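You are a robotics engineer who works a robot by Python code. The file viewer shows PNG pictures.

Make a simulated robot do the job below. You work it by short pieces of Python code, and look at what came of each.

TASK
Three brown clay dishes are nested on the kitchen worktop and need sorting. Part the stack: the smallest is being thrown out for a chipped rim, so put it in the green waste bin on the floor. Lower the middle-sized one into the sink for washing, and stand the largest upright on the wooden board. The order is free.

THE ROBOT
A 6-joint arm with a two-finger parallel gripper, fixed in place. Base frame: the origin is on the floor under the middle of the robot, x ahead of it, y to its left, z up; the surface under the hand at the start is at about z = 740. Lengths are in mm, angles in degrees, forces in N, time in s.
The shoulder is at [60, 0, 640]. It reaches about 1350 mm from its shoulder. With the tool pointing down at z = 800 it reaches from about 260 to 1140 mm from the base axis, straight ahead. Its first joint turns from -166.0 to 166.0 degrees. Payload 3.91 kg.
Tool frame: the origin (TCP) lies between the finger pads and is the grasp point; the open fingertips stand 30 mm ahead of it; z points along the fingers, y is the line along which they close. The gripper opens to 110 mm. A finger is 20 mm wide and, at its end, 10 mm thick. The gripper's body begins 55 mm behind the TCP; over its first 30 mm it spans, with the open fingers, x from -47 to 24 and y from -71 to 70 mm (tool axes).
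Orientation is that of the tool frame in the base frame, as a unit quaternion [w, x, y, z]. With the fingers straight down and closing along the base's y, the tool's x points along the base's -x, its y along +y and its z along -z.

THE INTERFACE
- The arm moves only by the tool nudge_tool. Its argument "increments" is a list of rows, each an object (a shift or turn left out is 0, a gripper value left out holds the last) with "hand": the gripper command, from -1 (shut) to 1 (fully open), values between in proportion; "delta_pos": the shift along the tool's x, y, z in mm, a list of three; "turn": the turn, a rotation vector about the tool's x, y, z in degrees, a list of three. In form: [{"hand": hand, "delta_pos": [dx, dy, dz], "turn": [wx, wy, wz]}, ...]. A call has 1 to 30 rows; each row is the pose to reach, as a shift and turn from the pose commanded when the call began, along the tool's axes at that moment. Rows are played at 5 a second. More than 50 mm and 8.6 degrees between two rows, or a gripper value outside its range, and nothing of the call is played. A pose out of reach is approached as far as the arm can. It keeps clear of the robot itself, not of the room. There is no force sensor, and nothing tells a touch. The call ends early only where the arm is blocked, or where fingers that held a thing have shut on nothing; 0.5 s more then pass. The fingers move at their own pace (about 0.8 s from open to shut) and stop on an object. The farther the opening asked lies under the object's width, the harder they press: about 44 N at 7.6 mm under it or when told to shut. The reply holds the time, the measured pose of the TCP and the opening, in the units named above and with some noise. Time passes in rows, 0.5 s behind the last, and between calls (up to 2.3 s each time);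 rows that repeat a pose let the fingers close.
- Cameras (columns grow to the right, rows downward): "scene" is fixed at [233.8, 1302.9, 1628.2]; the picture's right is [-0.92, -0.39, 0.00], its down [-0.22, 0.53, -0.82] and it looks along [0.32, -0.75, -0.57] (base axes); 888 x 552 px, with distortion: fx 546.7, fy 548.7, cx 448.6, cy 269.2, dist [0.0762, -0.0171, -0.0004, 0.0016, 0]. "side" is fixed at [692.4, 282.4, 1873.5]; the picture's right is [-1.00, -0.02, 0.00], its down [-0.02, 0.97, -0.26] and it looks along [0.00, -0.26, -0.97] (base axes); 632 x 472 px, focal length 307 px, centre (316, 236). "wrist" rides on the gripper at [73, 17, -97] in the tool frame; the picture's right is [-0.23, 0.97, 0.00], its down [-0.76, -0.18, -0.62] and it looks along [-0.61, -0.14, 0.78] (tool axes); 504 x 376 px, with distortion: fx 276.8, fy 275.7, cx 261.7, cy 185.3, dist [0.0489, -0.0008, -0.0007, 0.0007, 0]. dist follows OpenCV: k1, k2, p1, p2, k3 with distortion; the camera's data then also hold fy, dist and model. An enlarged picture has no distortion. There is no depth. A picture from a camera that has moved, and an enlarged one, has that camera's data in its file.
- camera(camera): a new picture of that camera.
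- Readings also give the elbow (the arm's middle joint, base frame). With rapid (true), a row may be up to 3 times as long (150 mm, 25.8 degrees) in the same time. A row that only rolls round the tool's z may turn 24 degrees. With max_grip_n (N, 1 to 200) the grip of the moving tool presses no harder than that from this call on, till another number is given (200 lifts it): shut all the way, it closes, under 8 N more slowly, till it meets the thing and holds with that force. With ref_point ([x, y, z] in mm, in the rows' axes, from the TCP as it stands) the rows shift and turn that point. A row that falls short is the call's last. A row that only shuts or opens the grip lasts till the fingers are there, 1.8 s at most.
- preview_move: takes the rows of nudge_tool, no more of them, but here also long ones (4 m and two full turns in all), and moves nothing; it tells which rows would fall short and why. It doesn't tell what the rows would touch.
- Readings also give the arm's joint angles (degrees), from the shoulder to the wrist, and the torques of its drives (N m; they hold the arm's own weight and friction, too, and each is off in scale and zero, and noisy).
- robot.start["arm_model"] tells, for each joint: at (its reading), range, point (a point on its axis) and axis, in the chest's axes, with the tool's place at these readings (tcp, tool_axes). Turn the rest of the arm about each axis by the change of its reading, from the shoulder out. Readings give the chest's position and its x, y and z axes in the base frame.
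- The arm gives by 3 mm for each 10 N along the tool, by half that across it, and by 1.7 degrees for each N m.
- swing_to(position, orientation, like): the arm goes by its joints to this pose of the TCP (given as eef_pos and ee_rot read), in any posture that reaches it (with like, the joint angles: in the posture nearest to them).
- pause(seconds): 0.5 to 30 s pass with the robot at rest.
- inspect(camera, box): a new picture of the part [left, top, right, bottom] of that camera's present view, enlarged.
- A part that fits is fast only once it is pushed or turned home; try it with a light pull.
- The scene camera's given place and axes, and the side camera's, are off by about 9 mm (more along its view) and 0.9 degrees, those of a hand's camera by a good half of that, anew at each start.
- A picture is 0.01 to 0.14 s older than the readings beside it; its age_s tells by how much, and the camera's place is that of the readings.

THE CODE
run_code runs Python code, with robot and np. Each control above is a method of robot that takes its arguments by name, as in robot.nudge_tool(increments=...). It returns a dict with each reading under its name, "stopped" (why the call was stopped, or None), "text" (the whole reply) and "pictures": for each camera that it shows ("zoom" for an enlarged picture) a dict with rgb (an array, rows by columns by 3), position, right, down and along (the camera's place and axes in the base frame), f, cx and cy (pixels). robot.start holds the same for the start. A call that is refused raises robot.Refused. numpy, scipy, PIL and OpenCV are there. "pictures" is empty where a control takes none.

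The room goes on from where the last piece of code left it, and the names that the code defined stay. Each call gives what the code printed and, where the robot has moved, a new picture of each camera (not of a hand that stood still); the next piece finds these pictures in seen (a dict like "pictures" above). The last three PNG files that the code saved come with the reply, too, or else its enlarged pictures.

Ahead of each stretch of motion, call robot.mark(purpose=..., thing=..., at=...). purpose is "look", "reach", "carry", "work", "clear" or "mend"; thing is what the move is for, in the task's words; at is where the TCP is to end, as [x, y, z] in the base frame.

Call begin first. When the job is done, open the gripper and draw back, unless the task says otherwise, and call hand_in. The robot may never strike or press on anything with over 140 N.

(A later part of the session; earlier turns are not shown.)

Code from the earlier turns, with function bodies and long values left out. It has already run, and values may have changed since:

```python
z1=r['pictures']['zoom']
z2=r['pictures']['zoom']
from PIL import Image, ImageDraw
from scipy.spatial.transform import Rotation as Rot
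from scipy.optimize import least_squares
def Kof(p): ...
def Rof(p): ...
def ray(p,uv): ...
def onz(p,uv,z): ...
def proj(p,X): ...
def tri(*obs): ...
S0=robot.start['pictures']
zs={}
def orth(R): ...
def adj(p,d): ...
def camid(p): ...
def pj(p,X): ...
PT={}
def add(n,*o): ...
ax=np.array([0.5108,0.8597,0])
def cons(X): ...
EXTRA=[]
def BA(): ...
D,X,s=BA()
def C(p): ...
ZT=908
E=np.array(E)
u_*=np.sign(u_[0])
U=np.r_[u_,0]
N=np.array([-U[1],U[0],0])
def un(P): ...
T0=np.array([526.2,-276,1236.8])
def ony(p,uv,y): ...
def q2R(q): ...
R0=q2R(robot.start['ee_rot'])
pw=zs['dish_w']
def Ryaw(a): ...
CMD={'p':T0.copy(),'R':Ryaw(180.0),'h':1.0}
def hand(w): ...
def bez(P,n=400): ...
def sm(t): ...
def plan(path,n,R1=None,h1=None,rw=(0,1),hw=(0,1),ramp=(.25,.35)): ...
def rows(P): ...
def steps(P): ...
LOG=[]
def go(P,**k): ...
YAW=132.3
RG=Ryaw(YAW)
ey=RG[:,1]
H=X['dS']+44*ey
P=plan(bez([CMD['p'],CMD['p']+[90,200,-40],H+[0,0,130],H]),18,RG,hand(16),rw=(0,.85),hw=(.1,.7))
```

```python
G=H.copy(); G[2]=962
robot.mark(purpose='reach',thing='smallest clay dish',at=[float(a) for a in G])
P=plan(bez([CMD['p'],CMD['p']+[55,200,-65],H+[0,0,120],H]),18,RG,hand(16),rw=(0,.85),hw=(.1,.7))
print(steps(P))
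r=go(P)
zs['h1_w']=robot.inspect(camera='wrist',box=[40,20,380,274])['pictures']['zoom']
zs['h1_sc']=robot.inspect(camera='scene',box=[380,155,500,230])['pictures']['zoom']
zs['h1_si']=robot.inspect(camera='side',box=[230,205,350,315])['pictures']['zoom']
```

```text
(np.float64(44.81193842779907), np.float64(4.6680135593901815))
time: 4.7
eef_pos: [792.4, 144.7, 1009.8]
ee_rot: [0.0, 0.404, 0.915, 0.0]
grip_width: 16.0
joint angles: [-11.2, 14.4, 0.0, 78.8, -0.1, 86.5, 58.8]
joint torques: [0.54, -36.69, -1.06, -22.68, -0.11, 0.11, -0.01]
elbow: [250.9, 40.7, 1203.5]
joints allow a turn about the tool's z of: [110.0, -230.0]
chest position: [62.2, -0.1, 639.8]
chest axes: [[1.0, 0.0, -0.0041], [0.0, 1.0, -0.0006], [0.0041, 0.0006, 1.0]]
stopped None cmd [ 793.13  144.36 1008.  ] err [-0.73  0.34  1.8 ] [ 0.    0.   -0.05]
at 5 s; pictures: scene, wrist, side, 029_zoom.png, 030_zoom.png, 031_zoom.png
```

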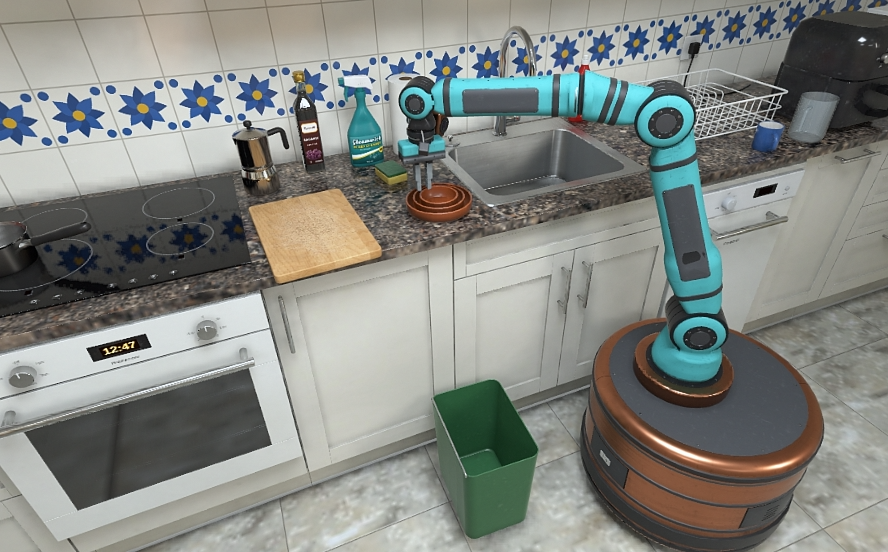

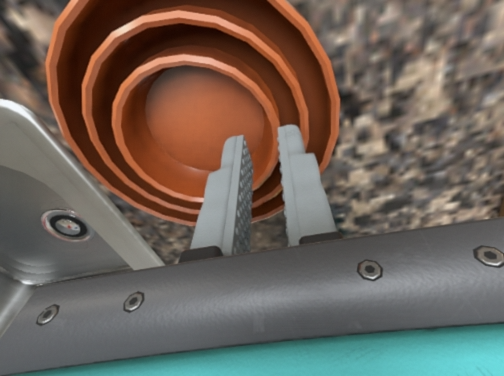

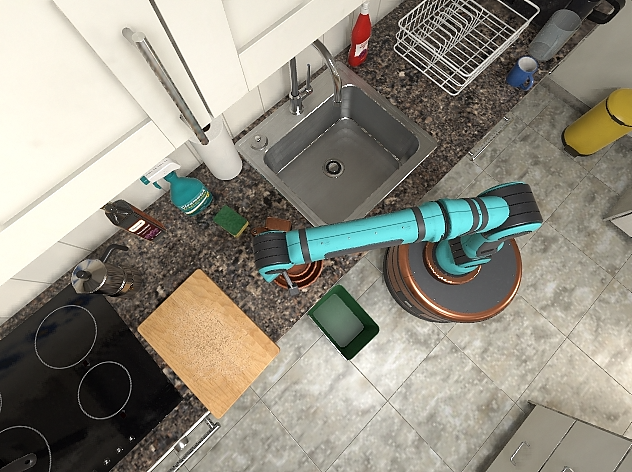

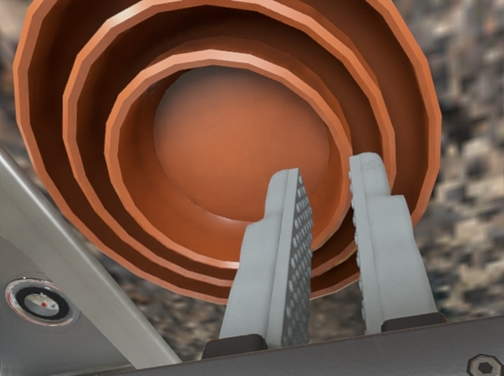

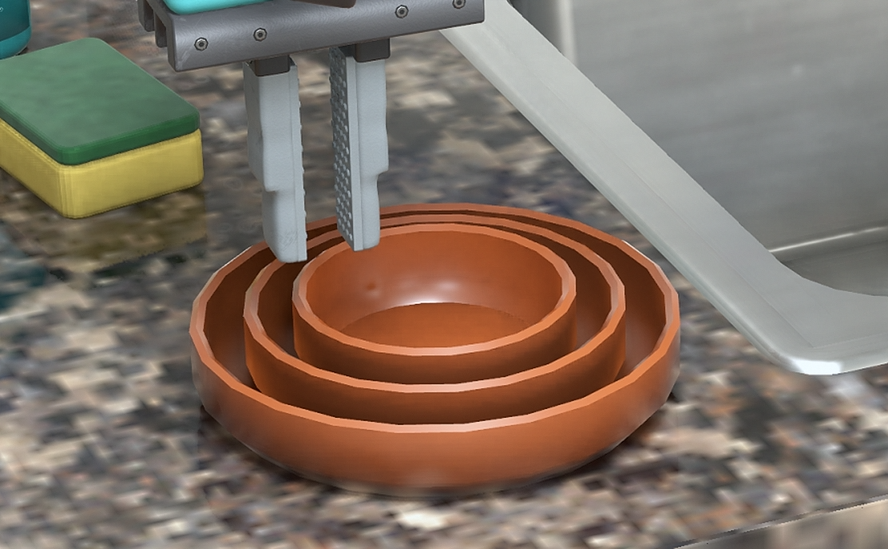

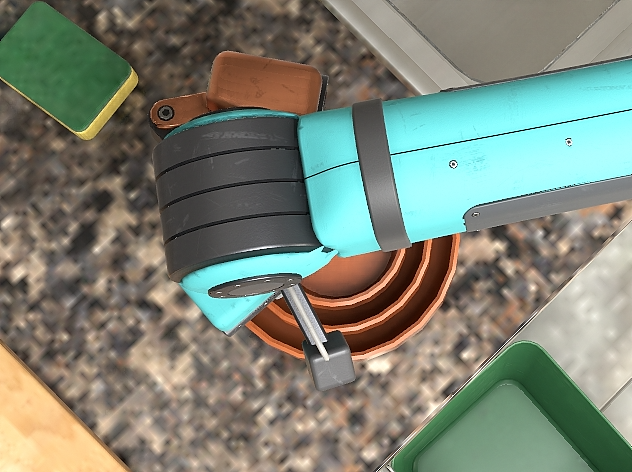

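```python
ps=[]
for i in range(6):
    p=robot.inspect(camera='wrist',box=[200,105,330,200])['pictures']['zoom']; ps.append(np.r_[p['position'],p['along']*100])
print(np.array(ps)); print(zs['h1_w']['position'], seen['wrist']['position'], r['pictures'].keys())
zs['h1_wf']=p
zs['h1_scf']=robot.inspect(camera='scene',box=[385,135,465,200])['pictures']['zoom']
zs['h1_wd']=robot.inspect(camera='wrist',box=[70,0,330,230])['pictures']['zoom']
def save(p,name,k=2,marks=(),lines=()):
    im=Image.fromarray(np.array(p['rgb'],np.uint8)); im=im.resize((int(im.width*k),int(im.height*k)),Image.LANCZOS); d=ImageDraw.Draw(im)
    for u in marks:
        u=(np.array(u)+.5)*k; d.ellipse([u[0]-1.5,u[1]-1.5,u[0]+1.5,u[1]+1.5],fill=(0,255,0))
    for l in lines: d.line([tuple((np.array(u)+.5)*k) for u in l],fill=(0,255,255),width=1)
    im.save(name)
def circ(c,r,n=72,R=np.eye(3)):
    a=np.linspace(0,2*np.pi,n+1); return np.array(c)+r*np.c_[np.cos(a),np.sin(a),0*a]@R.T
def fingers(T,R,w):
    L=[]
    for s in (1,-1):
        for x in (10,-10): L.append(T+np.array([[x,s*w/2,-40],[x,s*w/2,30],[x,s*(w/2+10),30],[x,s*(w/2+10),0]])@R.T)
    return L
Tm=np.array(r['eef_pos'])
for n in ['h1_wf','h1_scf','h1_wd']:
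    q=C(zs[n]); save(zs[n],n+'.png',2 if 'w' in n else 1.5,lines=[pj(q,l) for l in fingers(Tm,RG,16)+[circ(X['dS'],51.5),circ(X['dM'],69.5),circ(X['dL'],89.5)]])
```

```text
[[ 755.8   209.8  1107.8    30.62  -54.49  -78.06]
 [ 755.8   209.8  1107.8    30.62  -54.49  -78.06]
 [ 755.8   209.8  1107.8    30.62  -54.49  -78.06]
 [ 755.8   209.8  1107.8    30.62  -54.49  -78.06]
 [ 755.8   209.8  1107.8    30.62  -54.49  -78.06]
 [ 755.8   209.8  1107.8    30.62  -54.49  -78.06]]
[ 755.8  209.8 1107.8] [ 755.8  209.8 1107.8] dict_keys([])
at 5 s; pictures: h1_wf.png, h1_scf.png, h1_wd.png
```

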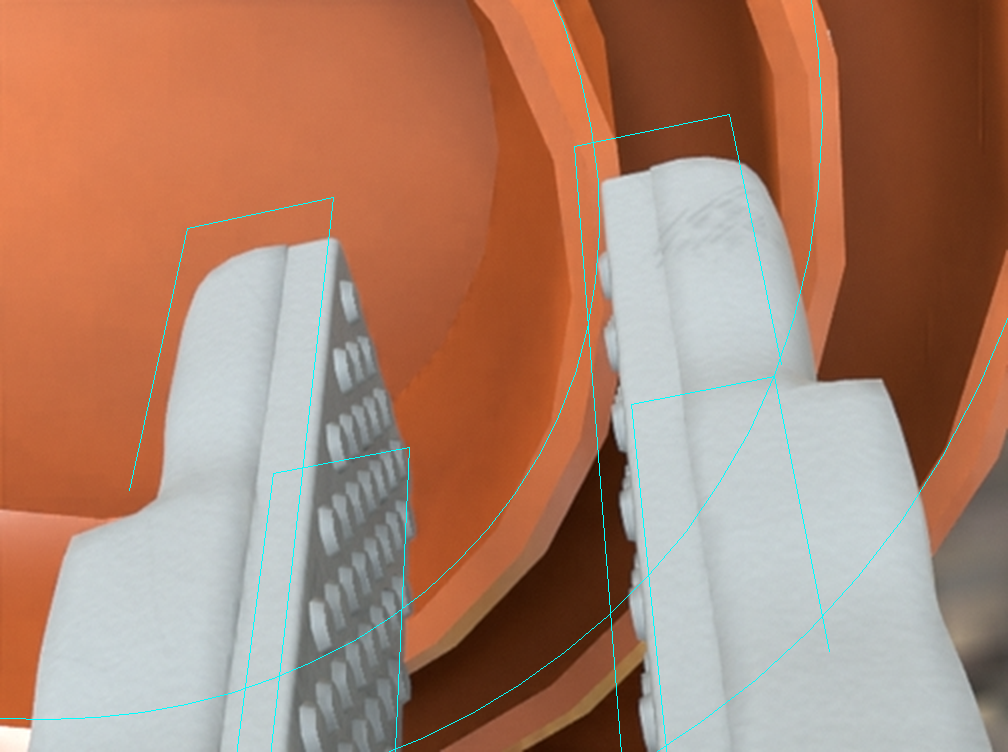

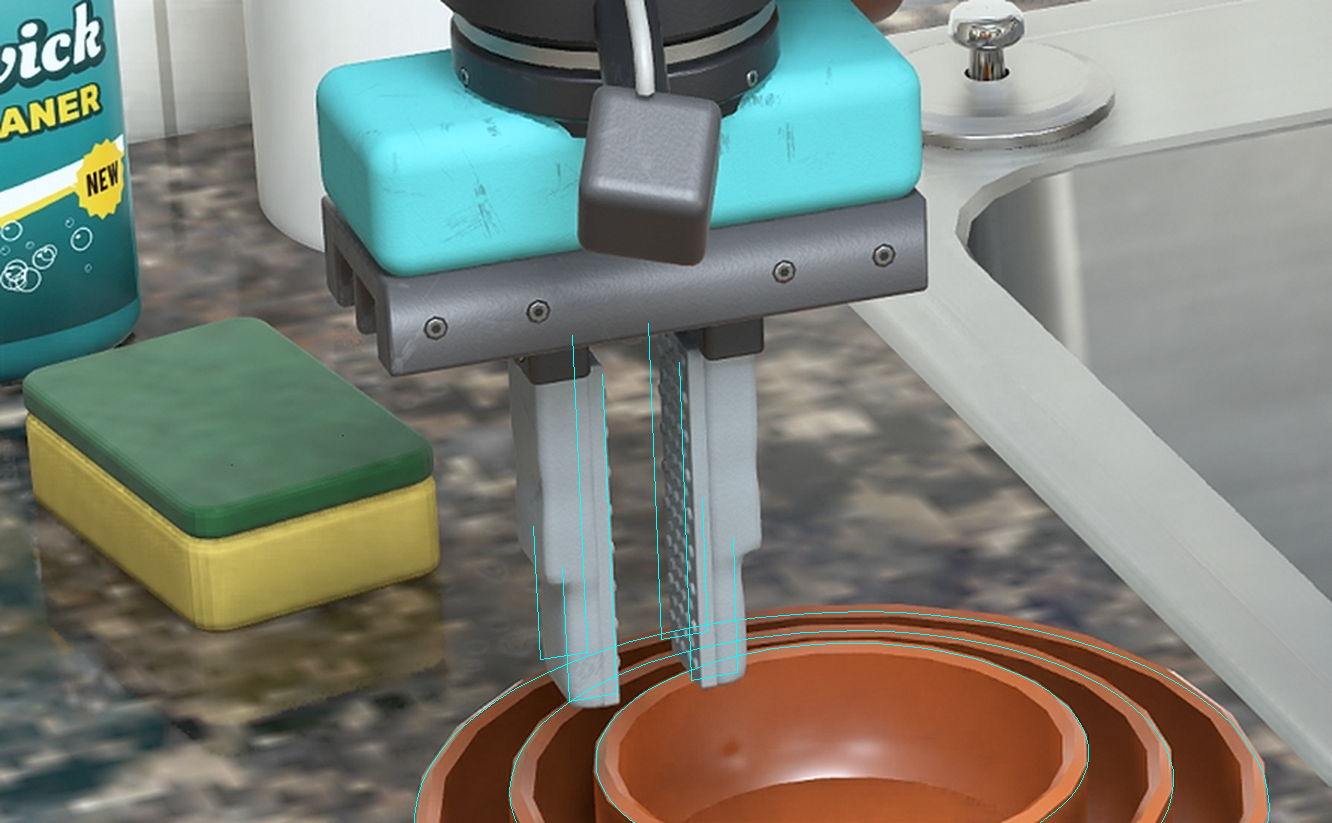

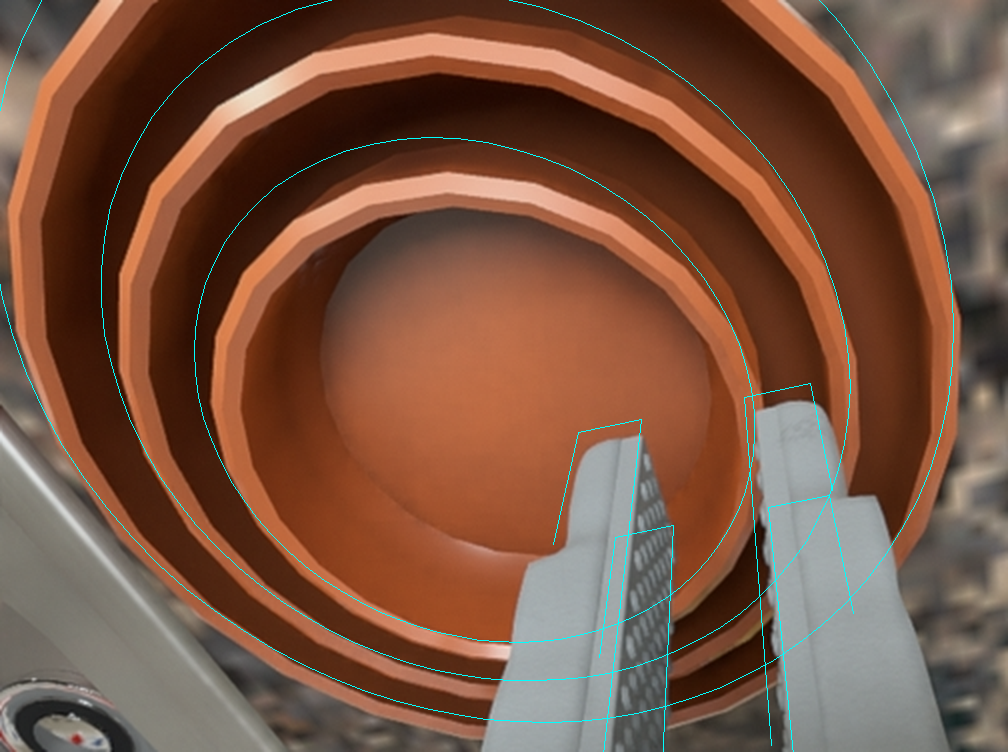

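```python
from scipy.ndimage import map_coordinates, gaussian_filter
Rm=q2R(r['ee_rot'])
def toolcam(p,T,R):
    q=dict(p); q['position']=R.T@(np.array(p['position'])-T)
    for k in ('right','down','along'): q[k]=R.T@np.array(p[k])
    return q
a=toolcam(zs['h1_wd'],Tm,Rm); b=toolcam(S0['wrist'],T0,R0)
print(a['position'],b['position'],Rof(a)*100,Rof(b)*100)
W0=S0['wrist']; W1=seen['wrist']
im=Image.fromarray(np.array(W0['rgb'],np.uint8))
A=Image.new('RGB',(1400,800))
A.paste(im.crop((100,140,200,240)).resize((700,700),Image.BICUBIC),(0,0)); A.paste(im.crop((360,90,460,190)).resize((700,700),Image.BICUBIC),(700,0)); A.save('tips0.png')
im=Image.fromarray(np.array(W1['rgb'],np.uint8))
A=Image.new('RGB',(1280,320))
for i,(x,y) in enumerate([(28,295),(114,281),(350,250),(464,236)]): A.paste(im.crop((x,y,x+40,y+40)).resize((320,320),Image.BICUBIC),(320*i,0))
A.save('screws.png')
```

```text
[ 72.77  16.81 -98.  ] [ 72.03  17.06 -97.6 ] [[-22.52  97.42  -0.01]
 [-76.05 -17.59 -62.51]
 [-60.9  -14.08  78.06]] [[-22.53  97.43  -0.09]
 [-76.19 -17.67 -62.32]
 [-60.73 -13.97  78.21]]
at 5 s; pictures: tips0.png, screws.png
```

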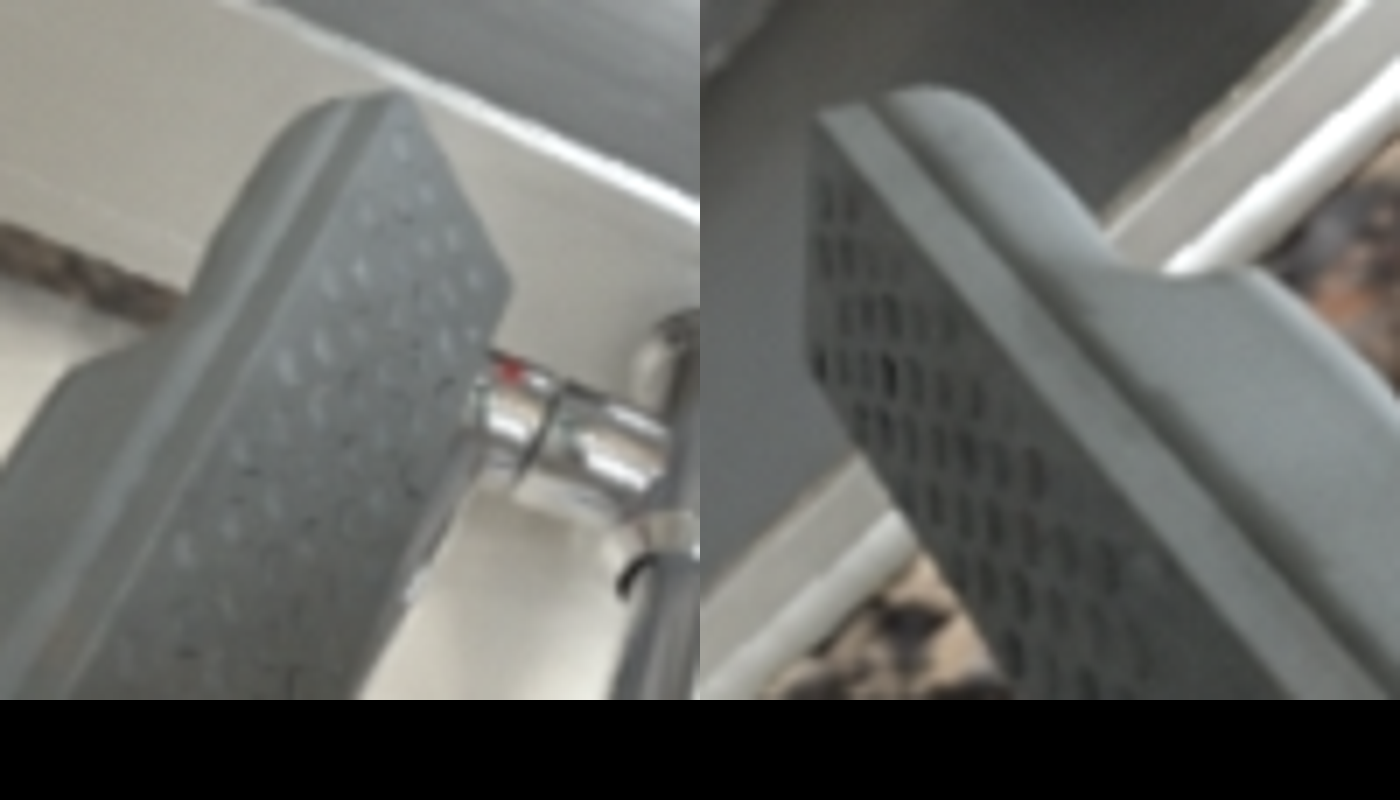

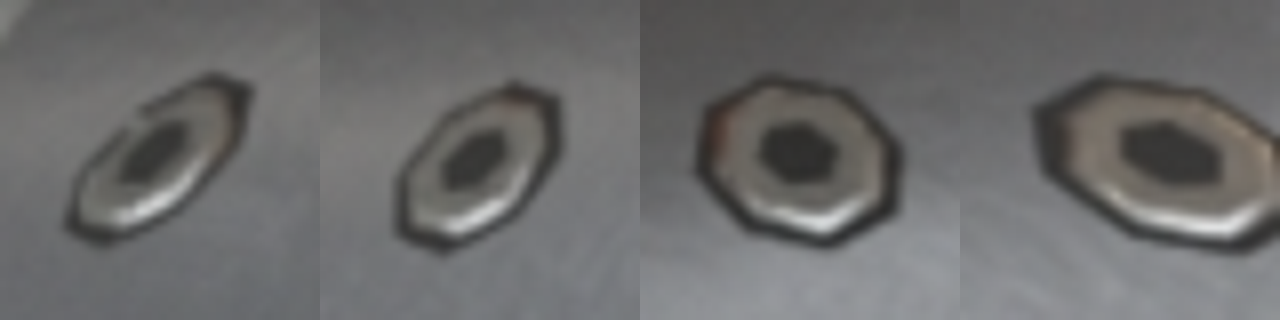

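```python
MP=np.array([72.7,16.9,-97.4]); MR=orth((Rof(a)+Rof(b))/2)
def wcam(p,T,R,d):
    q=dict(p); q['position']=T+R@MP; q['right'],q['down'],q['along']=MR@R.T; return adj(q,d)
def px(u,k,o=(0,0)): return np.array(u,float)/k-.5+np.array(o)
scr_w=[px((153,153),8,(28,295)),px((474-320,160),8,(114,281)),px((797-640,153),8,(350,250)),px((1171-960,153),8,(464,236))]
scr_s=[px(u,1.5) for u in [(884,255.5),(784,271.5),(539,311),(436,328)]]
tips0={(-1,1):px((403,90),7,(100,140)),(-1,-1):px((513,283),7,(100,140)),(1,1):px((814-700,108),7,(360,90)),(1,-1):px((806-700,368),7,(360,90))}
tips1={(1,1):px((602,179),2),(-1,1):px((336,237),2),(-1,-1):px((412,478),2)}
tips1s={(1,1):px((620,705),1.5),(-1,1):px((703,689),1.5)}
rimw={('S','o'):[(447,172),(538,183),(623,218),(692,272),(213,410),(217,341),(243,274),(294,219),(364,184),(505,660)],
('S','i'):[(449,206),(530,214),(606,246),(669,294),(713,350),(737,412),(743,472),(241,410),(246,350),(270,293),(315,246),(378,217)],
('M','o'):[(431,33),(557,49),(671,100),(766,179),(827,264),(857,358),(859,449),(316,52),(217,106),(151,185),(119,276),(119,370)],
('M','i'):[(437,72),(548,86),(655,133),(742,204),(799,283),(829,365),(329,88),(240,136),(178,207),(150,291),(148,374)],
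('L','o'):[(856,72),(930,196),(961,319),(957,434),(41,91),(8,217),(16,335)],
('L','i'):[(828,100),(899,216),(932,327),(930,432),(72,120),(42,234),(47,341)]}
rimw={k:np.array([px(u,2) for u in v]) for k,v in rimw.items()}
def onzs(q,uv,z):
    v=np.c_[(uv[:,0]-q['cx'])/q['f'],(uv[:,1]-q['cy'])/q['f'],np.ones(len(uv))]@Rof(q)
    return q['position']+v*((z-q['position'][2])/v[:,2])[:,None]
ext_sc={'L':(172,696,139,386),'M':(230,638,153,342),'S':(282,586,161,303)}
ext_si={'L':(118,509,48,436),'M':(160,466,87,391),'S':(198,426,122,348)}
names=[n for n in PT if n not in('dL','dM','dS')]
T1=np.array([792.7,144.5,1009.6])
def res(x,show=False):
    Dd=x[:18].reshape(3,6); pd=x[18:30].reshape(2,6); g=x[30:37]; ds=dict(zip('SML',x[37:52].reshape(3,5))); Xx=dict(zip(names,x[52:].reshape(-1,3)))
    r={}
    r['prior']=list((Dd/np.array([[5,5,8,.55,.55,.55]]*2+[[3,3,4,.35,.35,.35]])).ravel())+list((pd/[.5,.5,.6,.12,.12,.12]).ravel())
    r['g']=[(g[0]-24)/1,(g[4]-9.7)/.4,(g[5]-.3)/.5,(g[6]-29.7)/.4]
    Ts=[T0+pd[0,:3],T1+pd[1,:3]]; Rs=[Rot.from_rotvec(np.radians(pd[i,3:])).as_matrix()@R for i,R in enumerate([Ryaw(180),RG])]
    cache={}
    def cam(p,i=0):
        if id(p) not in cache: cache[id(p)]=adj(p,Dd[camid(p)]) if camid(p)<2 else wcam(p,Ts[i],Rs[i],Dd[2])
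        return cache[id(p)]
    r['pts']=[e for n in names for p,u,s in PT[n] for e in (pj(cam(p),Xx[n])[0]-u)/s]
    r['cons']=cons(Xx)
    r['drain']=list((pj(cam(zs['h1_w'],1),Xx['drain'])[0]-(42,301))/1.5)
    sc=Ts[1]+np.array([[g[0],y,g[1]] for y in (-g[3],-g[2],g[2],g[3])])@Rs[1].T
    r['scw']=list(((pj(cam(W1,1),sc)-scr_w)/.4).ravel()); r['scs']=list(((pj(cam(zs['h1_scf']),sc)-scr_s)/.5).ravel())
    tp=lambda k,w,i: Ts[i]+Rs[i]@[k[1]*g[4],k[0]*(w/2+g[5]),g[6]]
    r['t0']=[e for k,u in tips0.items() for e in (pj(cam(W0,0),tp(k,110,0))[0]-u)/.5]
    r['t1']=[e for k,u in tips1.items() for e in (pj(cam(zs['h1_wf'],1),tp(k,16,1))[0]-u)/1.5]
    r['t1s']=[e for k,u in tips1s.items() for e in (pj(cam(zs['h1_scf']),tp(k,16,1))[0]-u)/1.]
    r['rim']=[]
    for (k,io),uv in rimw.items():
        d=ds[k]; Pp=onzs(cam(zs['h1_wd'],1),uv,d[2]); r['rim']+=list((np.linalg.norm(Pp[:,:2]-d[:2],axis=1)-d[3 if io=='o' else 4])/.4)
    r['ext']=[]
    for p,e in ((z1,ext_sc),(z2,ext_si)):
        for k in 'SML':
            u=pj(cam(p),circ(ds[k][:3],ds[k][3]*.997,180)); r['ext']+=list((np.array([u[:,0].min(),u[:,0].max(),u[:,1].min(),u[:,1].max()])-(np.array(e[k])-.5))/1.2)
    if show:
        for k in r: print(k,np.round(np.array(r[k]),1))
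        return Dd,pd,g,ds,Xx
    return np.concatenate([np.array(v,float) for v in r.values()])
x0=np.r_[D.ravel(),np.zeros(12),[24,-65,28,52,9.7,.3,29.7],X['dS'],51.5,46,X['dM'],69.5,64,X['dL'],89.5,84,np.ravel([X[n] for n in names])]
s=least_squares(res,x0,x_scale='jac'); D,pd,g,ds,X2=res(s.x,True)
print(D,pd,g,ds,sep='\n')
for k,v in X2.items(): print(k,v,v-X[k])
for k in ds: print(k,'in tool',RG.T@(ds[k][:3]-T1-pd[1,:3]))
```

```text
prior [ 0.2  0.7 -1.7  0.2  0.1 -1.9 -0.8 -0.5 -0.5  0.2 -0.3 -0.6 -0.6 -0.5  0.   0.6 -0.3 -0.4  0.1 -0.  -0.   0.1 -0.1 -0.1 -0.3  0.2  0.1 -0.7  0.5 -0.1]
g [-0.1  0.5  1.2 -0.1]
pts [ 0.1  0.3  0.6  0.2  0.8 -0.1 -0.3  0.8 -0.1  0.1 -0.1 -0.7 -0.7 -0.1  0.3 -0.1 -0.3  0.2  0.1  0.4 -0.1 -0.2 -0.4 -0.   0.4 -0.2  0.2 -0.3 -0.1  0.3 -0.4
  0.2  0.3 -0.3 -0.4 -0.1  0.5 -0.1 -0.2 -0.2  0.2  0.1 -0.1  0.2  0.1 -0.2  0.1 -0.  -0.1  0.  -0.1  0.4  0.1 -0.3  0.5 -0.  -0.5 -0.3  0.4 -0.2  0.2 -0.5
 -0.1  0.3  0.4  0.3 -0.6  0.1  0.3  0.4 -0.6 -0.  -0.6 -0.5  1.1 -0.1 -0.  -0.   0.2  0.4 -0.3  0.4 -0.   0.1  0.8  0.3]
cons [ 1.2 -0.7  0.   0.7 -0.4 -0.1 -0.1  0.9 -0.3 -0.7 -0.1  0.  -0.   0.1  0.  -0.1 -0.   0.1  0.  -0.1  0.1  0.2 -0.3  0.1 -0.1 -0.   0. ]
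drain [0.5 0.5]
scw [-0.2 -0.1  0.3 -0.1 -0.1  0.  -0.   0.3]
scs [ 0.2 -0.5  0.5 -0.1 -0.1  0.5  0.4  0.2]
t0 [ 0.6 -0.7  1.   1.5  0.1  1.4 -0.1 -1. ]
t1 [ 0.1 -0.4 -0.1 -1.  -0.7 -0.5]
t1s [-0.6 -0.9 -0.6 -0.2]
rim [-0.4  0.   0.5  0.6 -0.1 -0.7 -0.2  0.1  0.  -1.6 -0.4  0.1 -0.3 -0.3 -0.  -0.2  0.5 -0.1 -0.1  0.4  0.6 -0.2 -0.5 -0.   0.1  0.3  1.2  0.3 -0.4 -0.4 -0.3
 -0.3 -0.1  0.1 -0.4 -0.3 -0.5 -0.5 -0.1  0.1  0.3  0.6  0.8 -0.1  0.1  0.3  0.5  0.  -0.2 -1.1 -0.2  0.6 -0.2 -0.4  0.3 -0.2 -0.3  0.   0.8]
ext [-0.4 -0.6  1.2  0.5 -0.6  0.4 -1.1  0.7 -0.6  0.8 -0.1 -0.1  0.3 -0.1  1.2 -0.2  0.1 -0.4  0.8 -1.5 -0.2 -0.3  0.7 -1.1]
[[  0.92   3.51 -13.78   0.11   0.07  -1.05]
 [ -4.1   -2.57  -4.33   0.11  -0.18  -0.31]
 [ -1.93  -1.36   0.05   0.2   -0.1   -0.15]]
[[ 0.03 -0.01 -0.    0.01 -0.02 -0.01]
 [-0.14  0.09  0.06 -0.08  0.06 -0.01]]
[ 23.95 -64.46  25.08  45.75   9.89   0.89  29.66]
{'S': array([763.45, 113.02, 952.18,  51.77,  46.77]), 'M': array([763.45, 112.92, 947.34,  69.85,  64.77]), 'L': array([763.61, 112.66, 942.37,  89.86,  84.45])}
elbow [ 121.69   36.14 1235.52] [ 0.85  1.48 -0.93]
shoulder [ 98.05  61.53 639.89] [3.07 3.51 0.15]
f+ [ 526.07 -212.24 1206.99] [ 0.16 -0.16  0.09]
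f- [ 525.47 -331.13 1206.8 ] [-0.11 -0.03  0.03]
b0 [1059.51  142.98  929.81] [ 2.95 -2.56  1.94]
b1 [1222.77  323.23  929.87] [ 4.39 -3.57  1.95]
b2 [961.71 557.24 929.83] [ 4.62 -2.19  1.93]
b3 [799.32 375.1  929.78] [ 3.41 -1.26  1.9 ]
n0 [738.99 266.69 328.21] [4.85 0.36 1.72]
n1 [544.09 482.08 328.08] [5.61 1.21 1.7 ]
n2 [578.91 122.52 329.15] [4.26 1.33 1.56]
n3 [385.23 337.47 329.22] [5.14 2.13 1.56]
s0 [639.98  53.49 911.29] [ 2.24 -0.5   0.68]
s1 [ 271.58 -313.22  911.32] [1.19 3.1  0.65]
s2 [ 619.54 -666.67  911.3 ] [-0.6   1.12  0.67]
s3 [ 988.54 -299.45  911.26] [ 1.29 -2.29  0.69]
h0 [1366.89  421.87  914.9 ] [ 5.32 -4.09  2.54]
h1 [1234.09  555.24  914.95] [ 5.39 -3.38  2.46]
h2 [1069.21  513.44  914.69] [ 4.47 -2.57  2.36]
plug [ 905.42 -313.47  936.06] [ 0.49 -0.26  1.81]
drain [ 629.45 -307.57  738.76] [-0.13  0.26 -0.37]
S in tool [ -3.76 -42.78  57.48]
M in tool [ -3.83 -42.85  62.32]
L in tool [ -4.13 -42.9   67.29]
at 5 s; pictures: none, as the robot has not moved
```

```python
X.update(X2)
OFF=T1+pd[1,:3]-CMD['p']; print(OFF)
G=ds['S'][:3]+44.5*ey; G[2]=965.5
Gc=G-OFF
P=plan(bez([CMD['p'],[Gc[0],Gc[1],CMD['p'][2]-8],[Gc[0],Gc[1],CMD['p'][2]-12],[Gc[0],Gc[1],CMD['p'][2]-20],Gc]),7,ramp=(.25,.55))
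r=go(P)
def look(r,wb=(70,40,400,290),sb=None,tag='x'):
    T=np.array(r['eef_pos']);R=q2R(r['ee_rot'])
    zs[tag+'_w']=robot.inspect(camera='wrist',box=list(wb))['pictures']['zoom']
    if sb is None:
        u=pj(C(S0['scene']),T+R@[0,-45,10])[0]; sb=[int(u[0]-55),int(u[1]-36),int(u[0]+55),int(u[1]+34)]
    zs[tag+'_sc']=robot.inspect(camera='scene',box=list(sb))['pictures']['zoom']
look(r,tag='g1')
```

```text
[-0.57  0.22  1.66]
time: 6.1
eef_pos: [795.3, 143.0, 977.3]
ee_rot: [0.005, 0.403, 0.915, 0.007]
grip_width: 16.1
joint angles: [-11.0, 14.6, 0.0, 82.1, 0.3, 82.2, 58.5]
joint torques: [0.24, -20.15, -0.35, -6.21, -0.35, 1.03, 0.07]
elbow: [251.4, 35.6, 1201.5]
joints allow a turn about the tool's z of: [110.0, -230.0]
chest position: [61.8, 1.0, 638.4]
chest axes: [[1.0, 0.0, -0.0025], [0.0, 1.0, -0.0002], [0.0025, 0.0002, 1.0]]
stopped None cmd [796.93 142.74 963.84] err [-1.63  0.26 13.46] [-0.97 -0.2  -0.16]
at 6 s; pictures: scene, wrist, side, 042_zoom.png, 043_zoom.png
```

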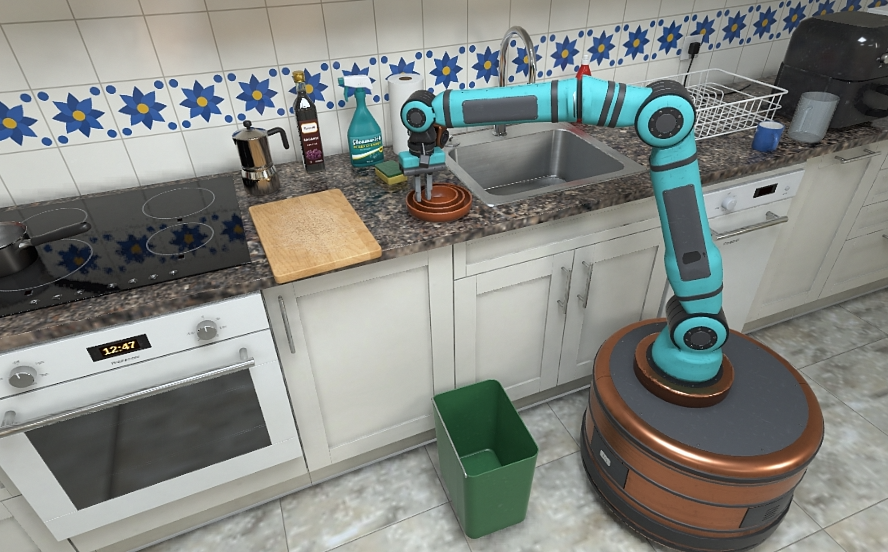

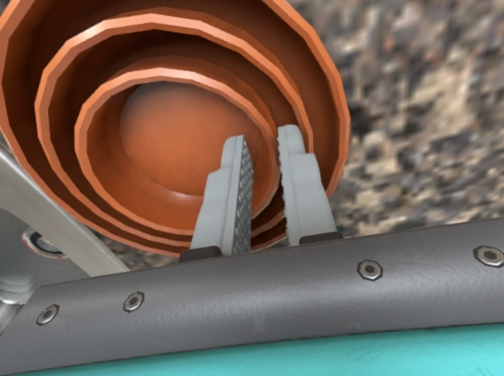

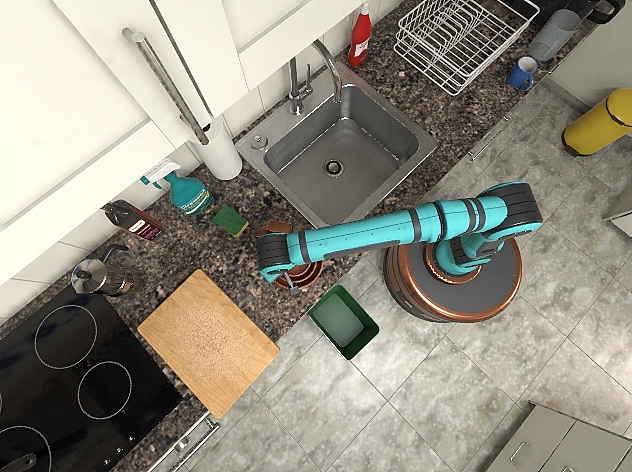

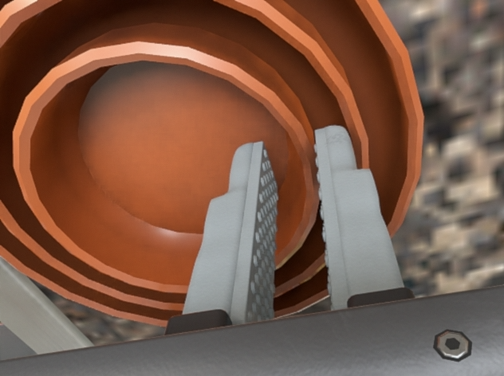

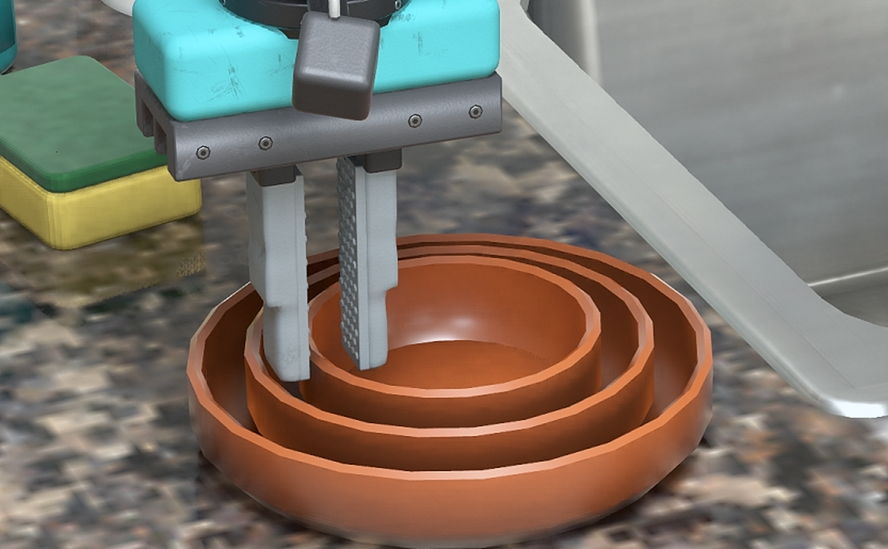

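```python
def Wc(p,r): return wcam(p,np.array(r['eef_pos']),q2R(r['ee_rot']),D[2])
T=np.array(r['eef_pos']);R=q2R(r['ee_rot'])
def rims(ds,ks='SML'): return [circ(ds[k][:3],ds[k][j]) for k in ks for j in (3,4)]
zs['g1_wf']=robot.inspect(camera='wrist',box=[205,95,355,215])['pictures']['zoom']
zs['g1_sc2']=robot.inspect(camera='scene',box=[390,165,490,235])['pictures']['zoom']
q=Wc(zs['g1_w'],r); save(zs['g1_w'],'a.png',2,lines=[pj(q,l) for l in fingers(T,R,16)+rims(ds)])
q=Wc(zs['g1_wf'],r); save(zs['g1_wf'],'b.png',2,lines=[pj(q,l) for l in fingers(T,R,16)+rims(ds)])
q=C(zs['g1_sc2']); save(zs['g1_sc2'],'c.png',1.6,lines=[pj(q,l) for l in fingers(T,R,16)+rims(ds)])
```

```text
at 6 s; pictures: a.png, b.png, c.png
```

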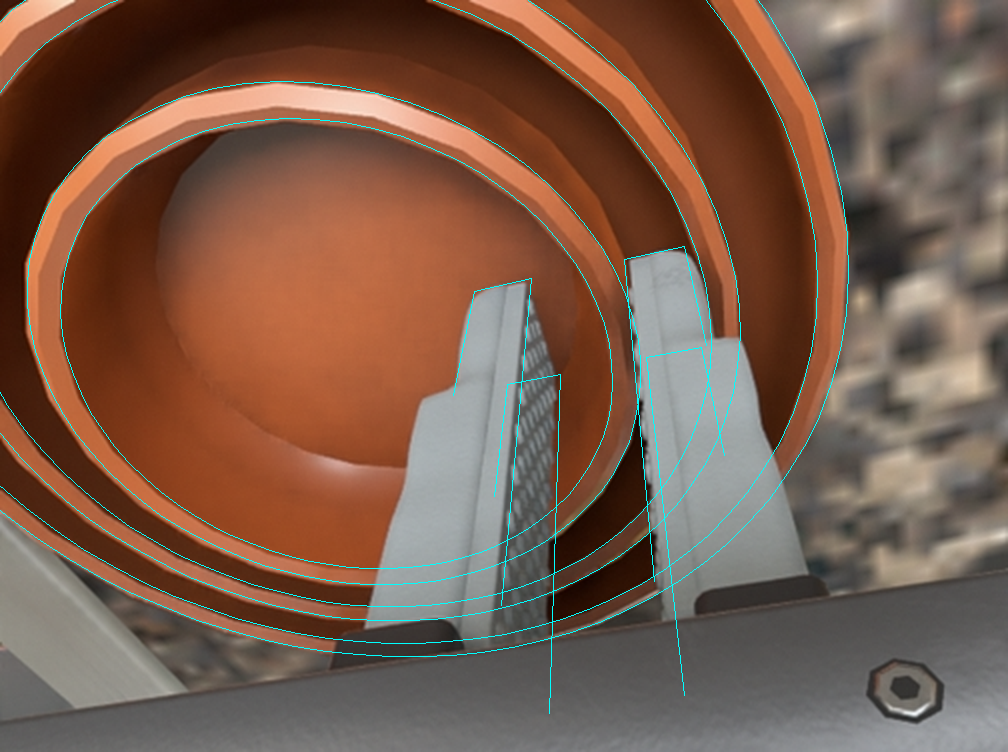

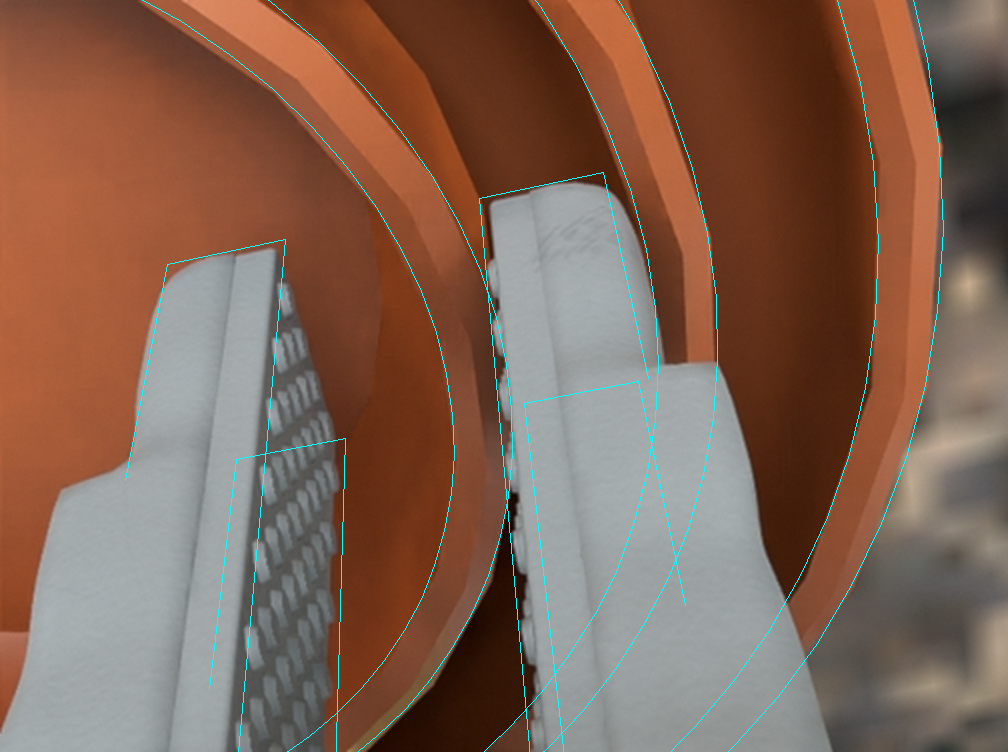

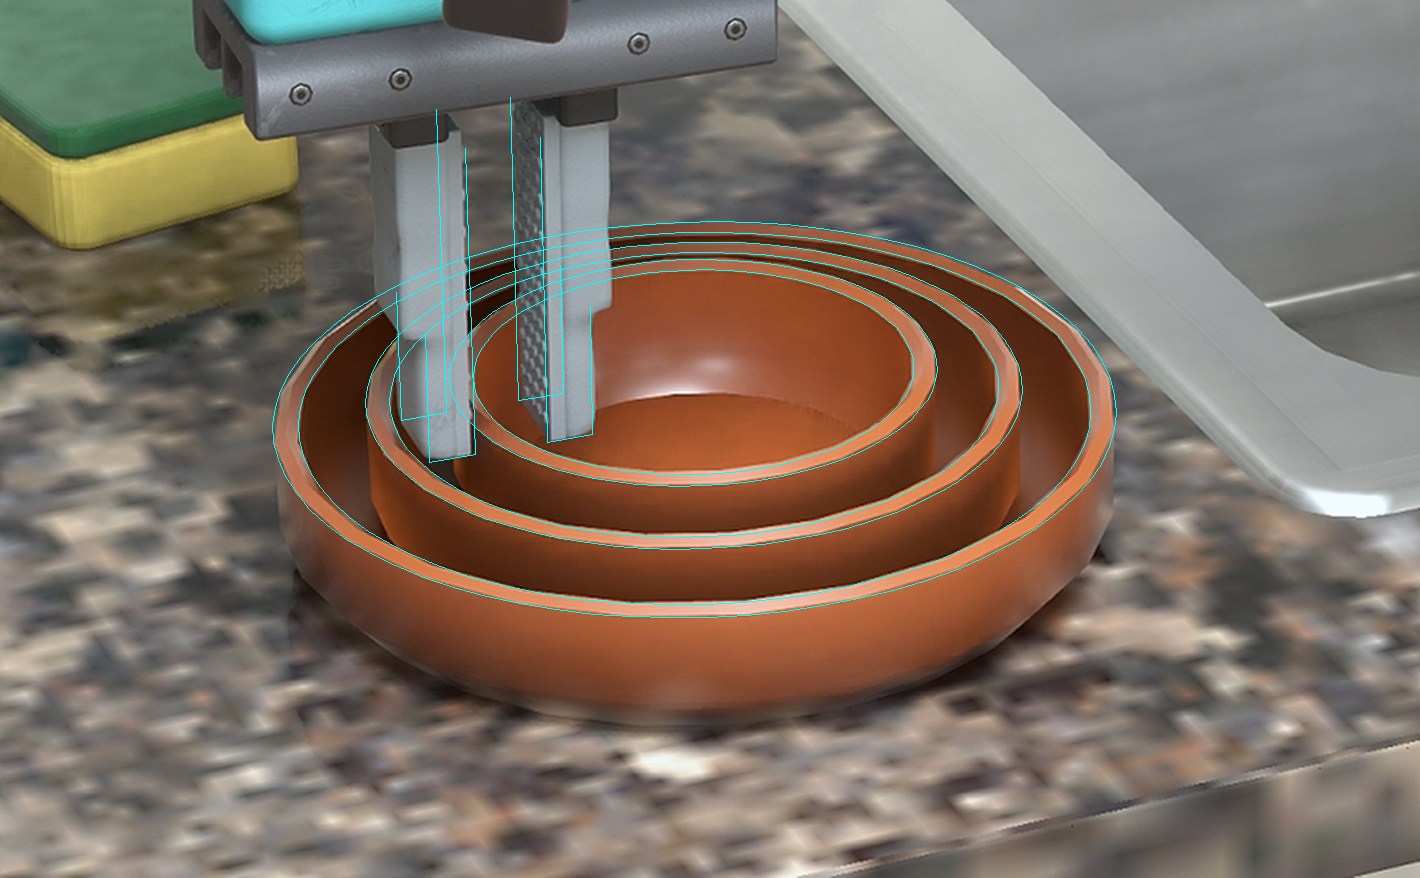

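```python
G=G-6*ey
robot.mark(purpose='mend',thing='smallest clay dish',at=[float(a) for a in G])
c0=CMD['p'].copy(); h=CMD['h']
P=[(np.r_[(c0-d*ey)[:2],z],RG,h) for d,z in [(0,971),(0.3,976.5),(2,977),(4.5,976.5),(6,974.5),(6,971),(6,967),(6,964.5),(6,964)]]
r=go(P); look(r,tag='g1')
```

```text
time: 8.6
eef_pos: [791.7, 138.7, 964.8]
ee_rot: [0.001, 0.404, 0.915, 0.0]
grip_width: 16.3
joint angles: [-10.7, 14.3, 0.0, 83.5, -0.1, 81.8, 58.3]
joint torques: [0.01, -36.72, -1.04, -22.99, -0.09, 0.06, 0.12]
elbow: [247.6, 36.9, 1204.4]
joints allow a turn about the tool's z of: [110.0, -230.0]
chest position: [63.5, 0.6, 638.8]
chest axes: [[1.0, 0.0, -0.0042], [0.0, 1.0, -0.0006], [0.0042, 0.0006, 1.0]]
stopped None cmd [792.49 138.7  964.  ] err [-0.79 -0.    0.8 ] [-0.05 -0.1  -0.05]
at 9 s; pictures: scene, wrist, side, 048_zoom.png, 049_zoom.png
```

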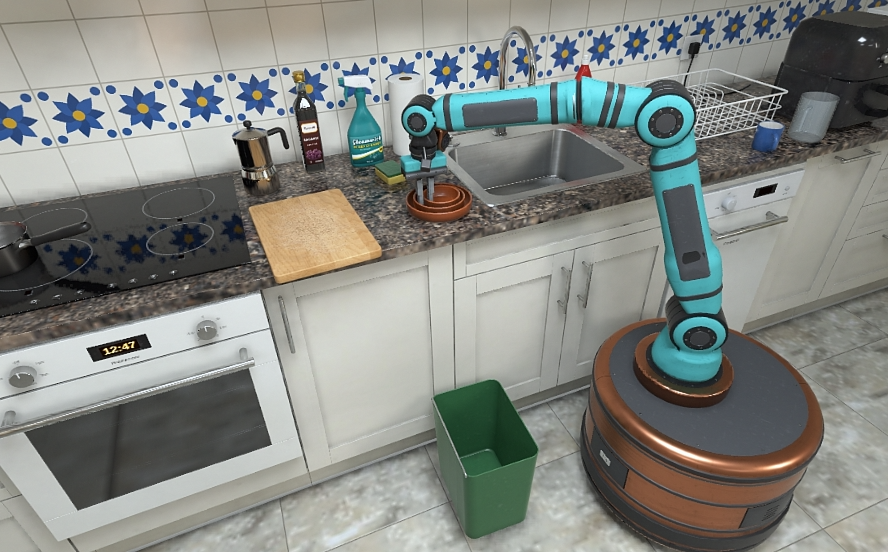

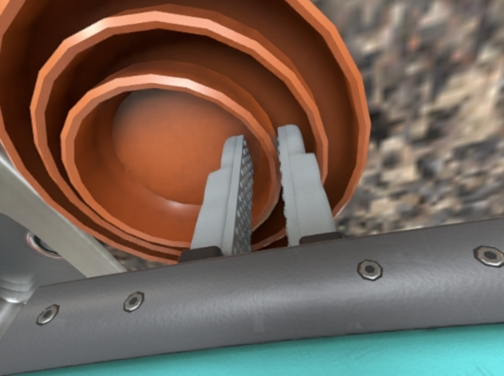

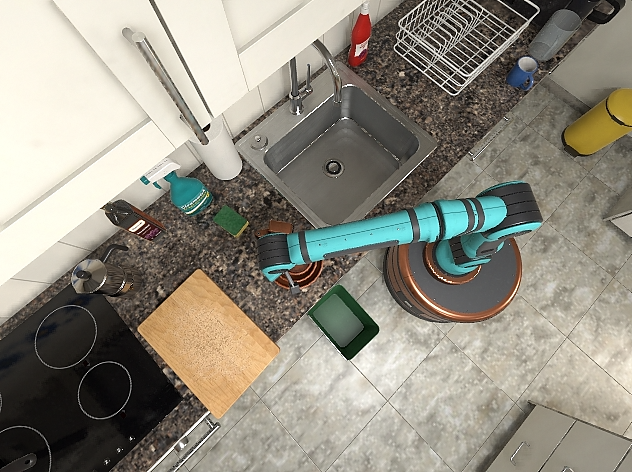

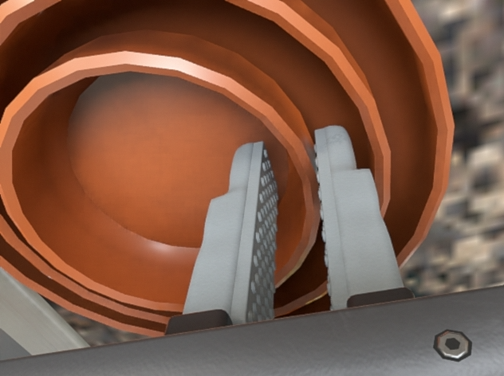

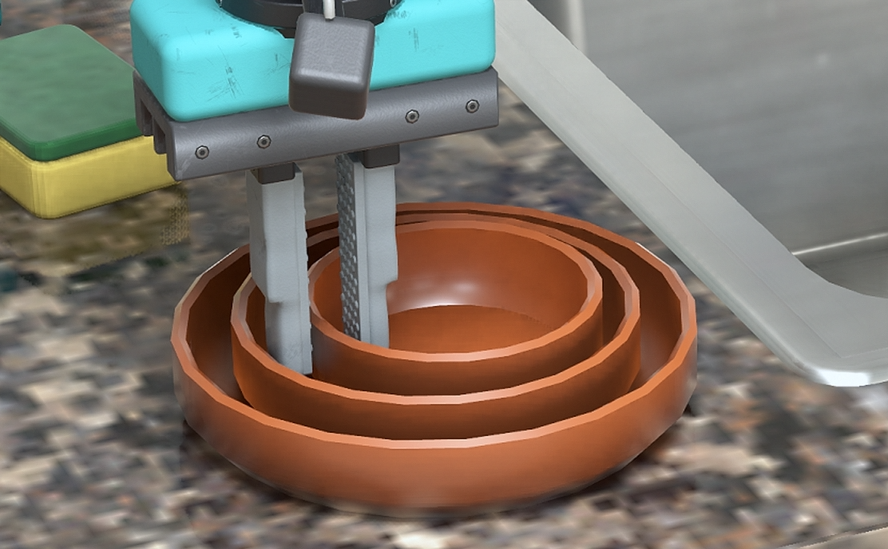

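```python
BIN=np.mean([X[k] for k in ['n0','n1','n2','n3']],axis=0); print(BIN)
c0=CMD['p'].copy(); c1=c0+4.5*ey
robot.mark(purpose='reach',thing='smallest clay dish',at=[float(a) for a in c1])
r=go([(c0+2*ey,RG,hand(12)),(c1,RG,-1.0),(c1,RG,-1.0)])
look(r,tag='g1')
```

```text
[561.8  302.19 328.67]
time: 9.5
eef_pos: [795.6, 142.5, 965.1]
ee_rot: [0.001, 0.403, 0.915, 0.0]
grip_width: 7.3
joint angles: [-10.9, 14.8, 0.0, 82.9, -0.1, 82.0, 58.5]
joint torques: [0.08, -38.63, -1.3, -23.86, -0.14, 0.04, -0.04]
elbow: [252.5, 35.4, 1201.4]
joints allow a turn about the tool's z of: [110.0, -230.0]
chest position: [63.6, 0.6, 638.8]
chest axes: [[1.0, 0.0, -0.0044], [0.0, 1.0, -0.0007], [0.0044, 0.0007, 1.0]]
stopped None cmd [795.82 141.73 964.  ] err [-0.22  0.77  1.1 ] [-0.05 -0.1  -0.16]
at 9 s; pictures: scene, wrist, side, 052_zoom.png, 053_zoom.png
```

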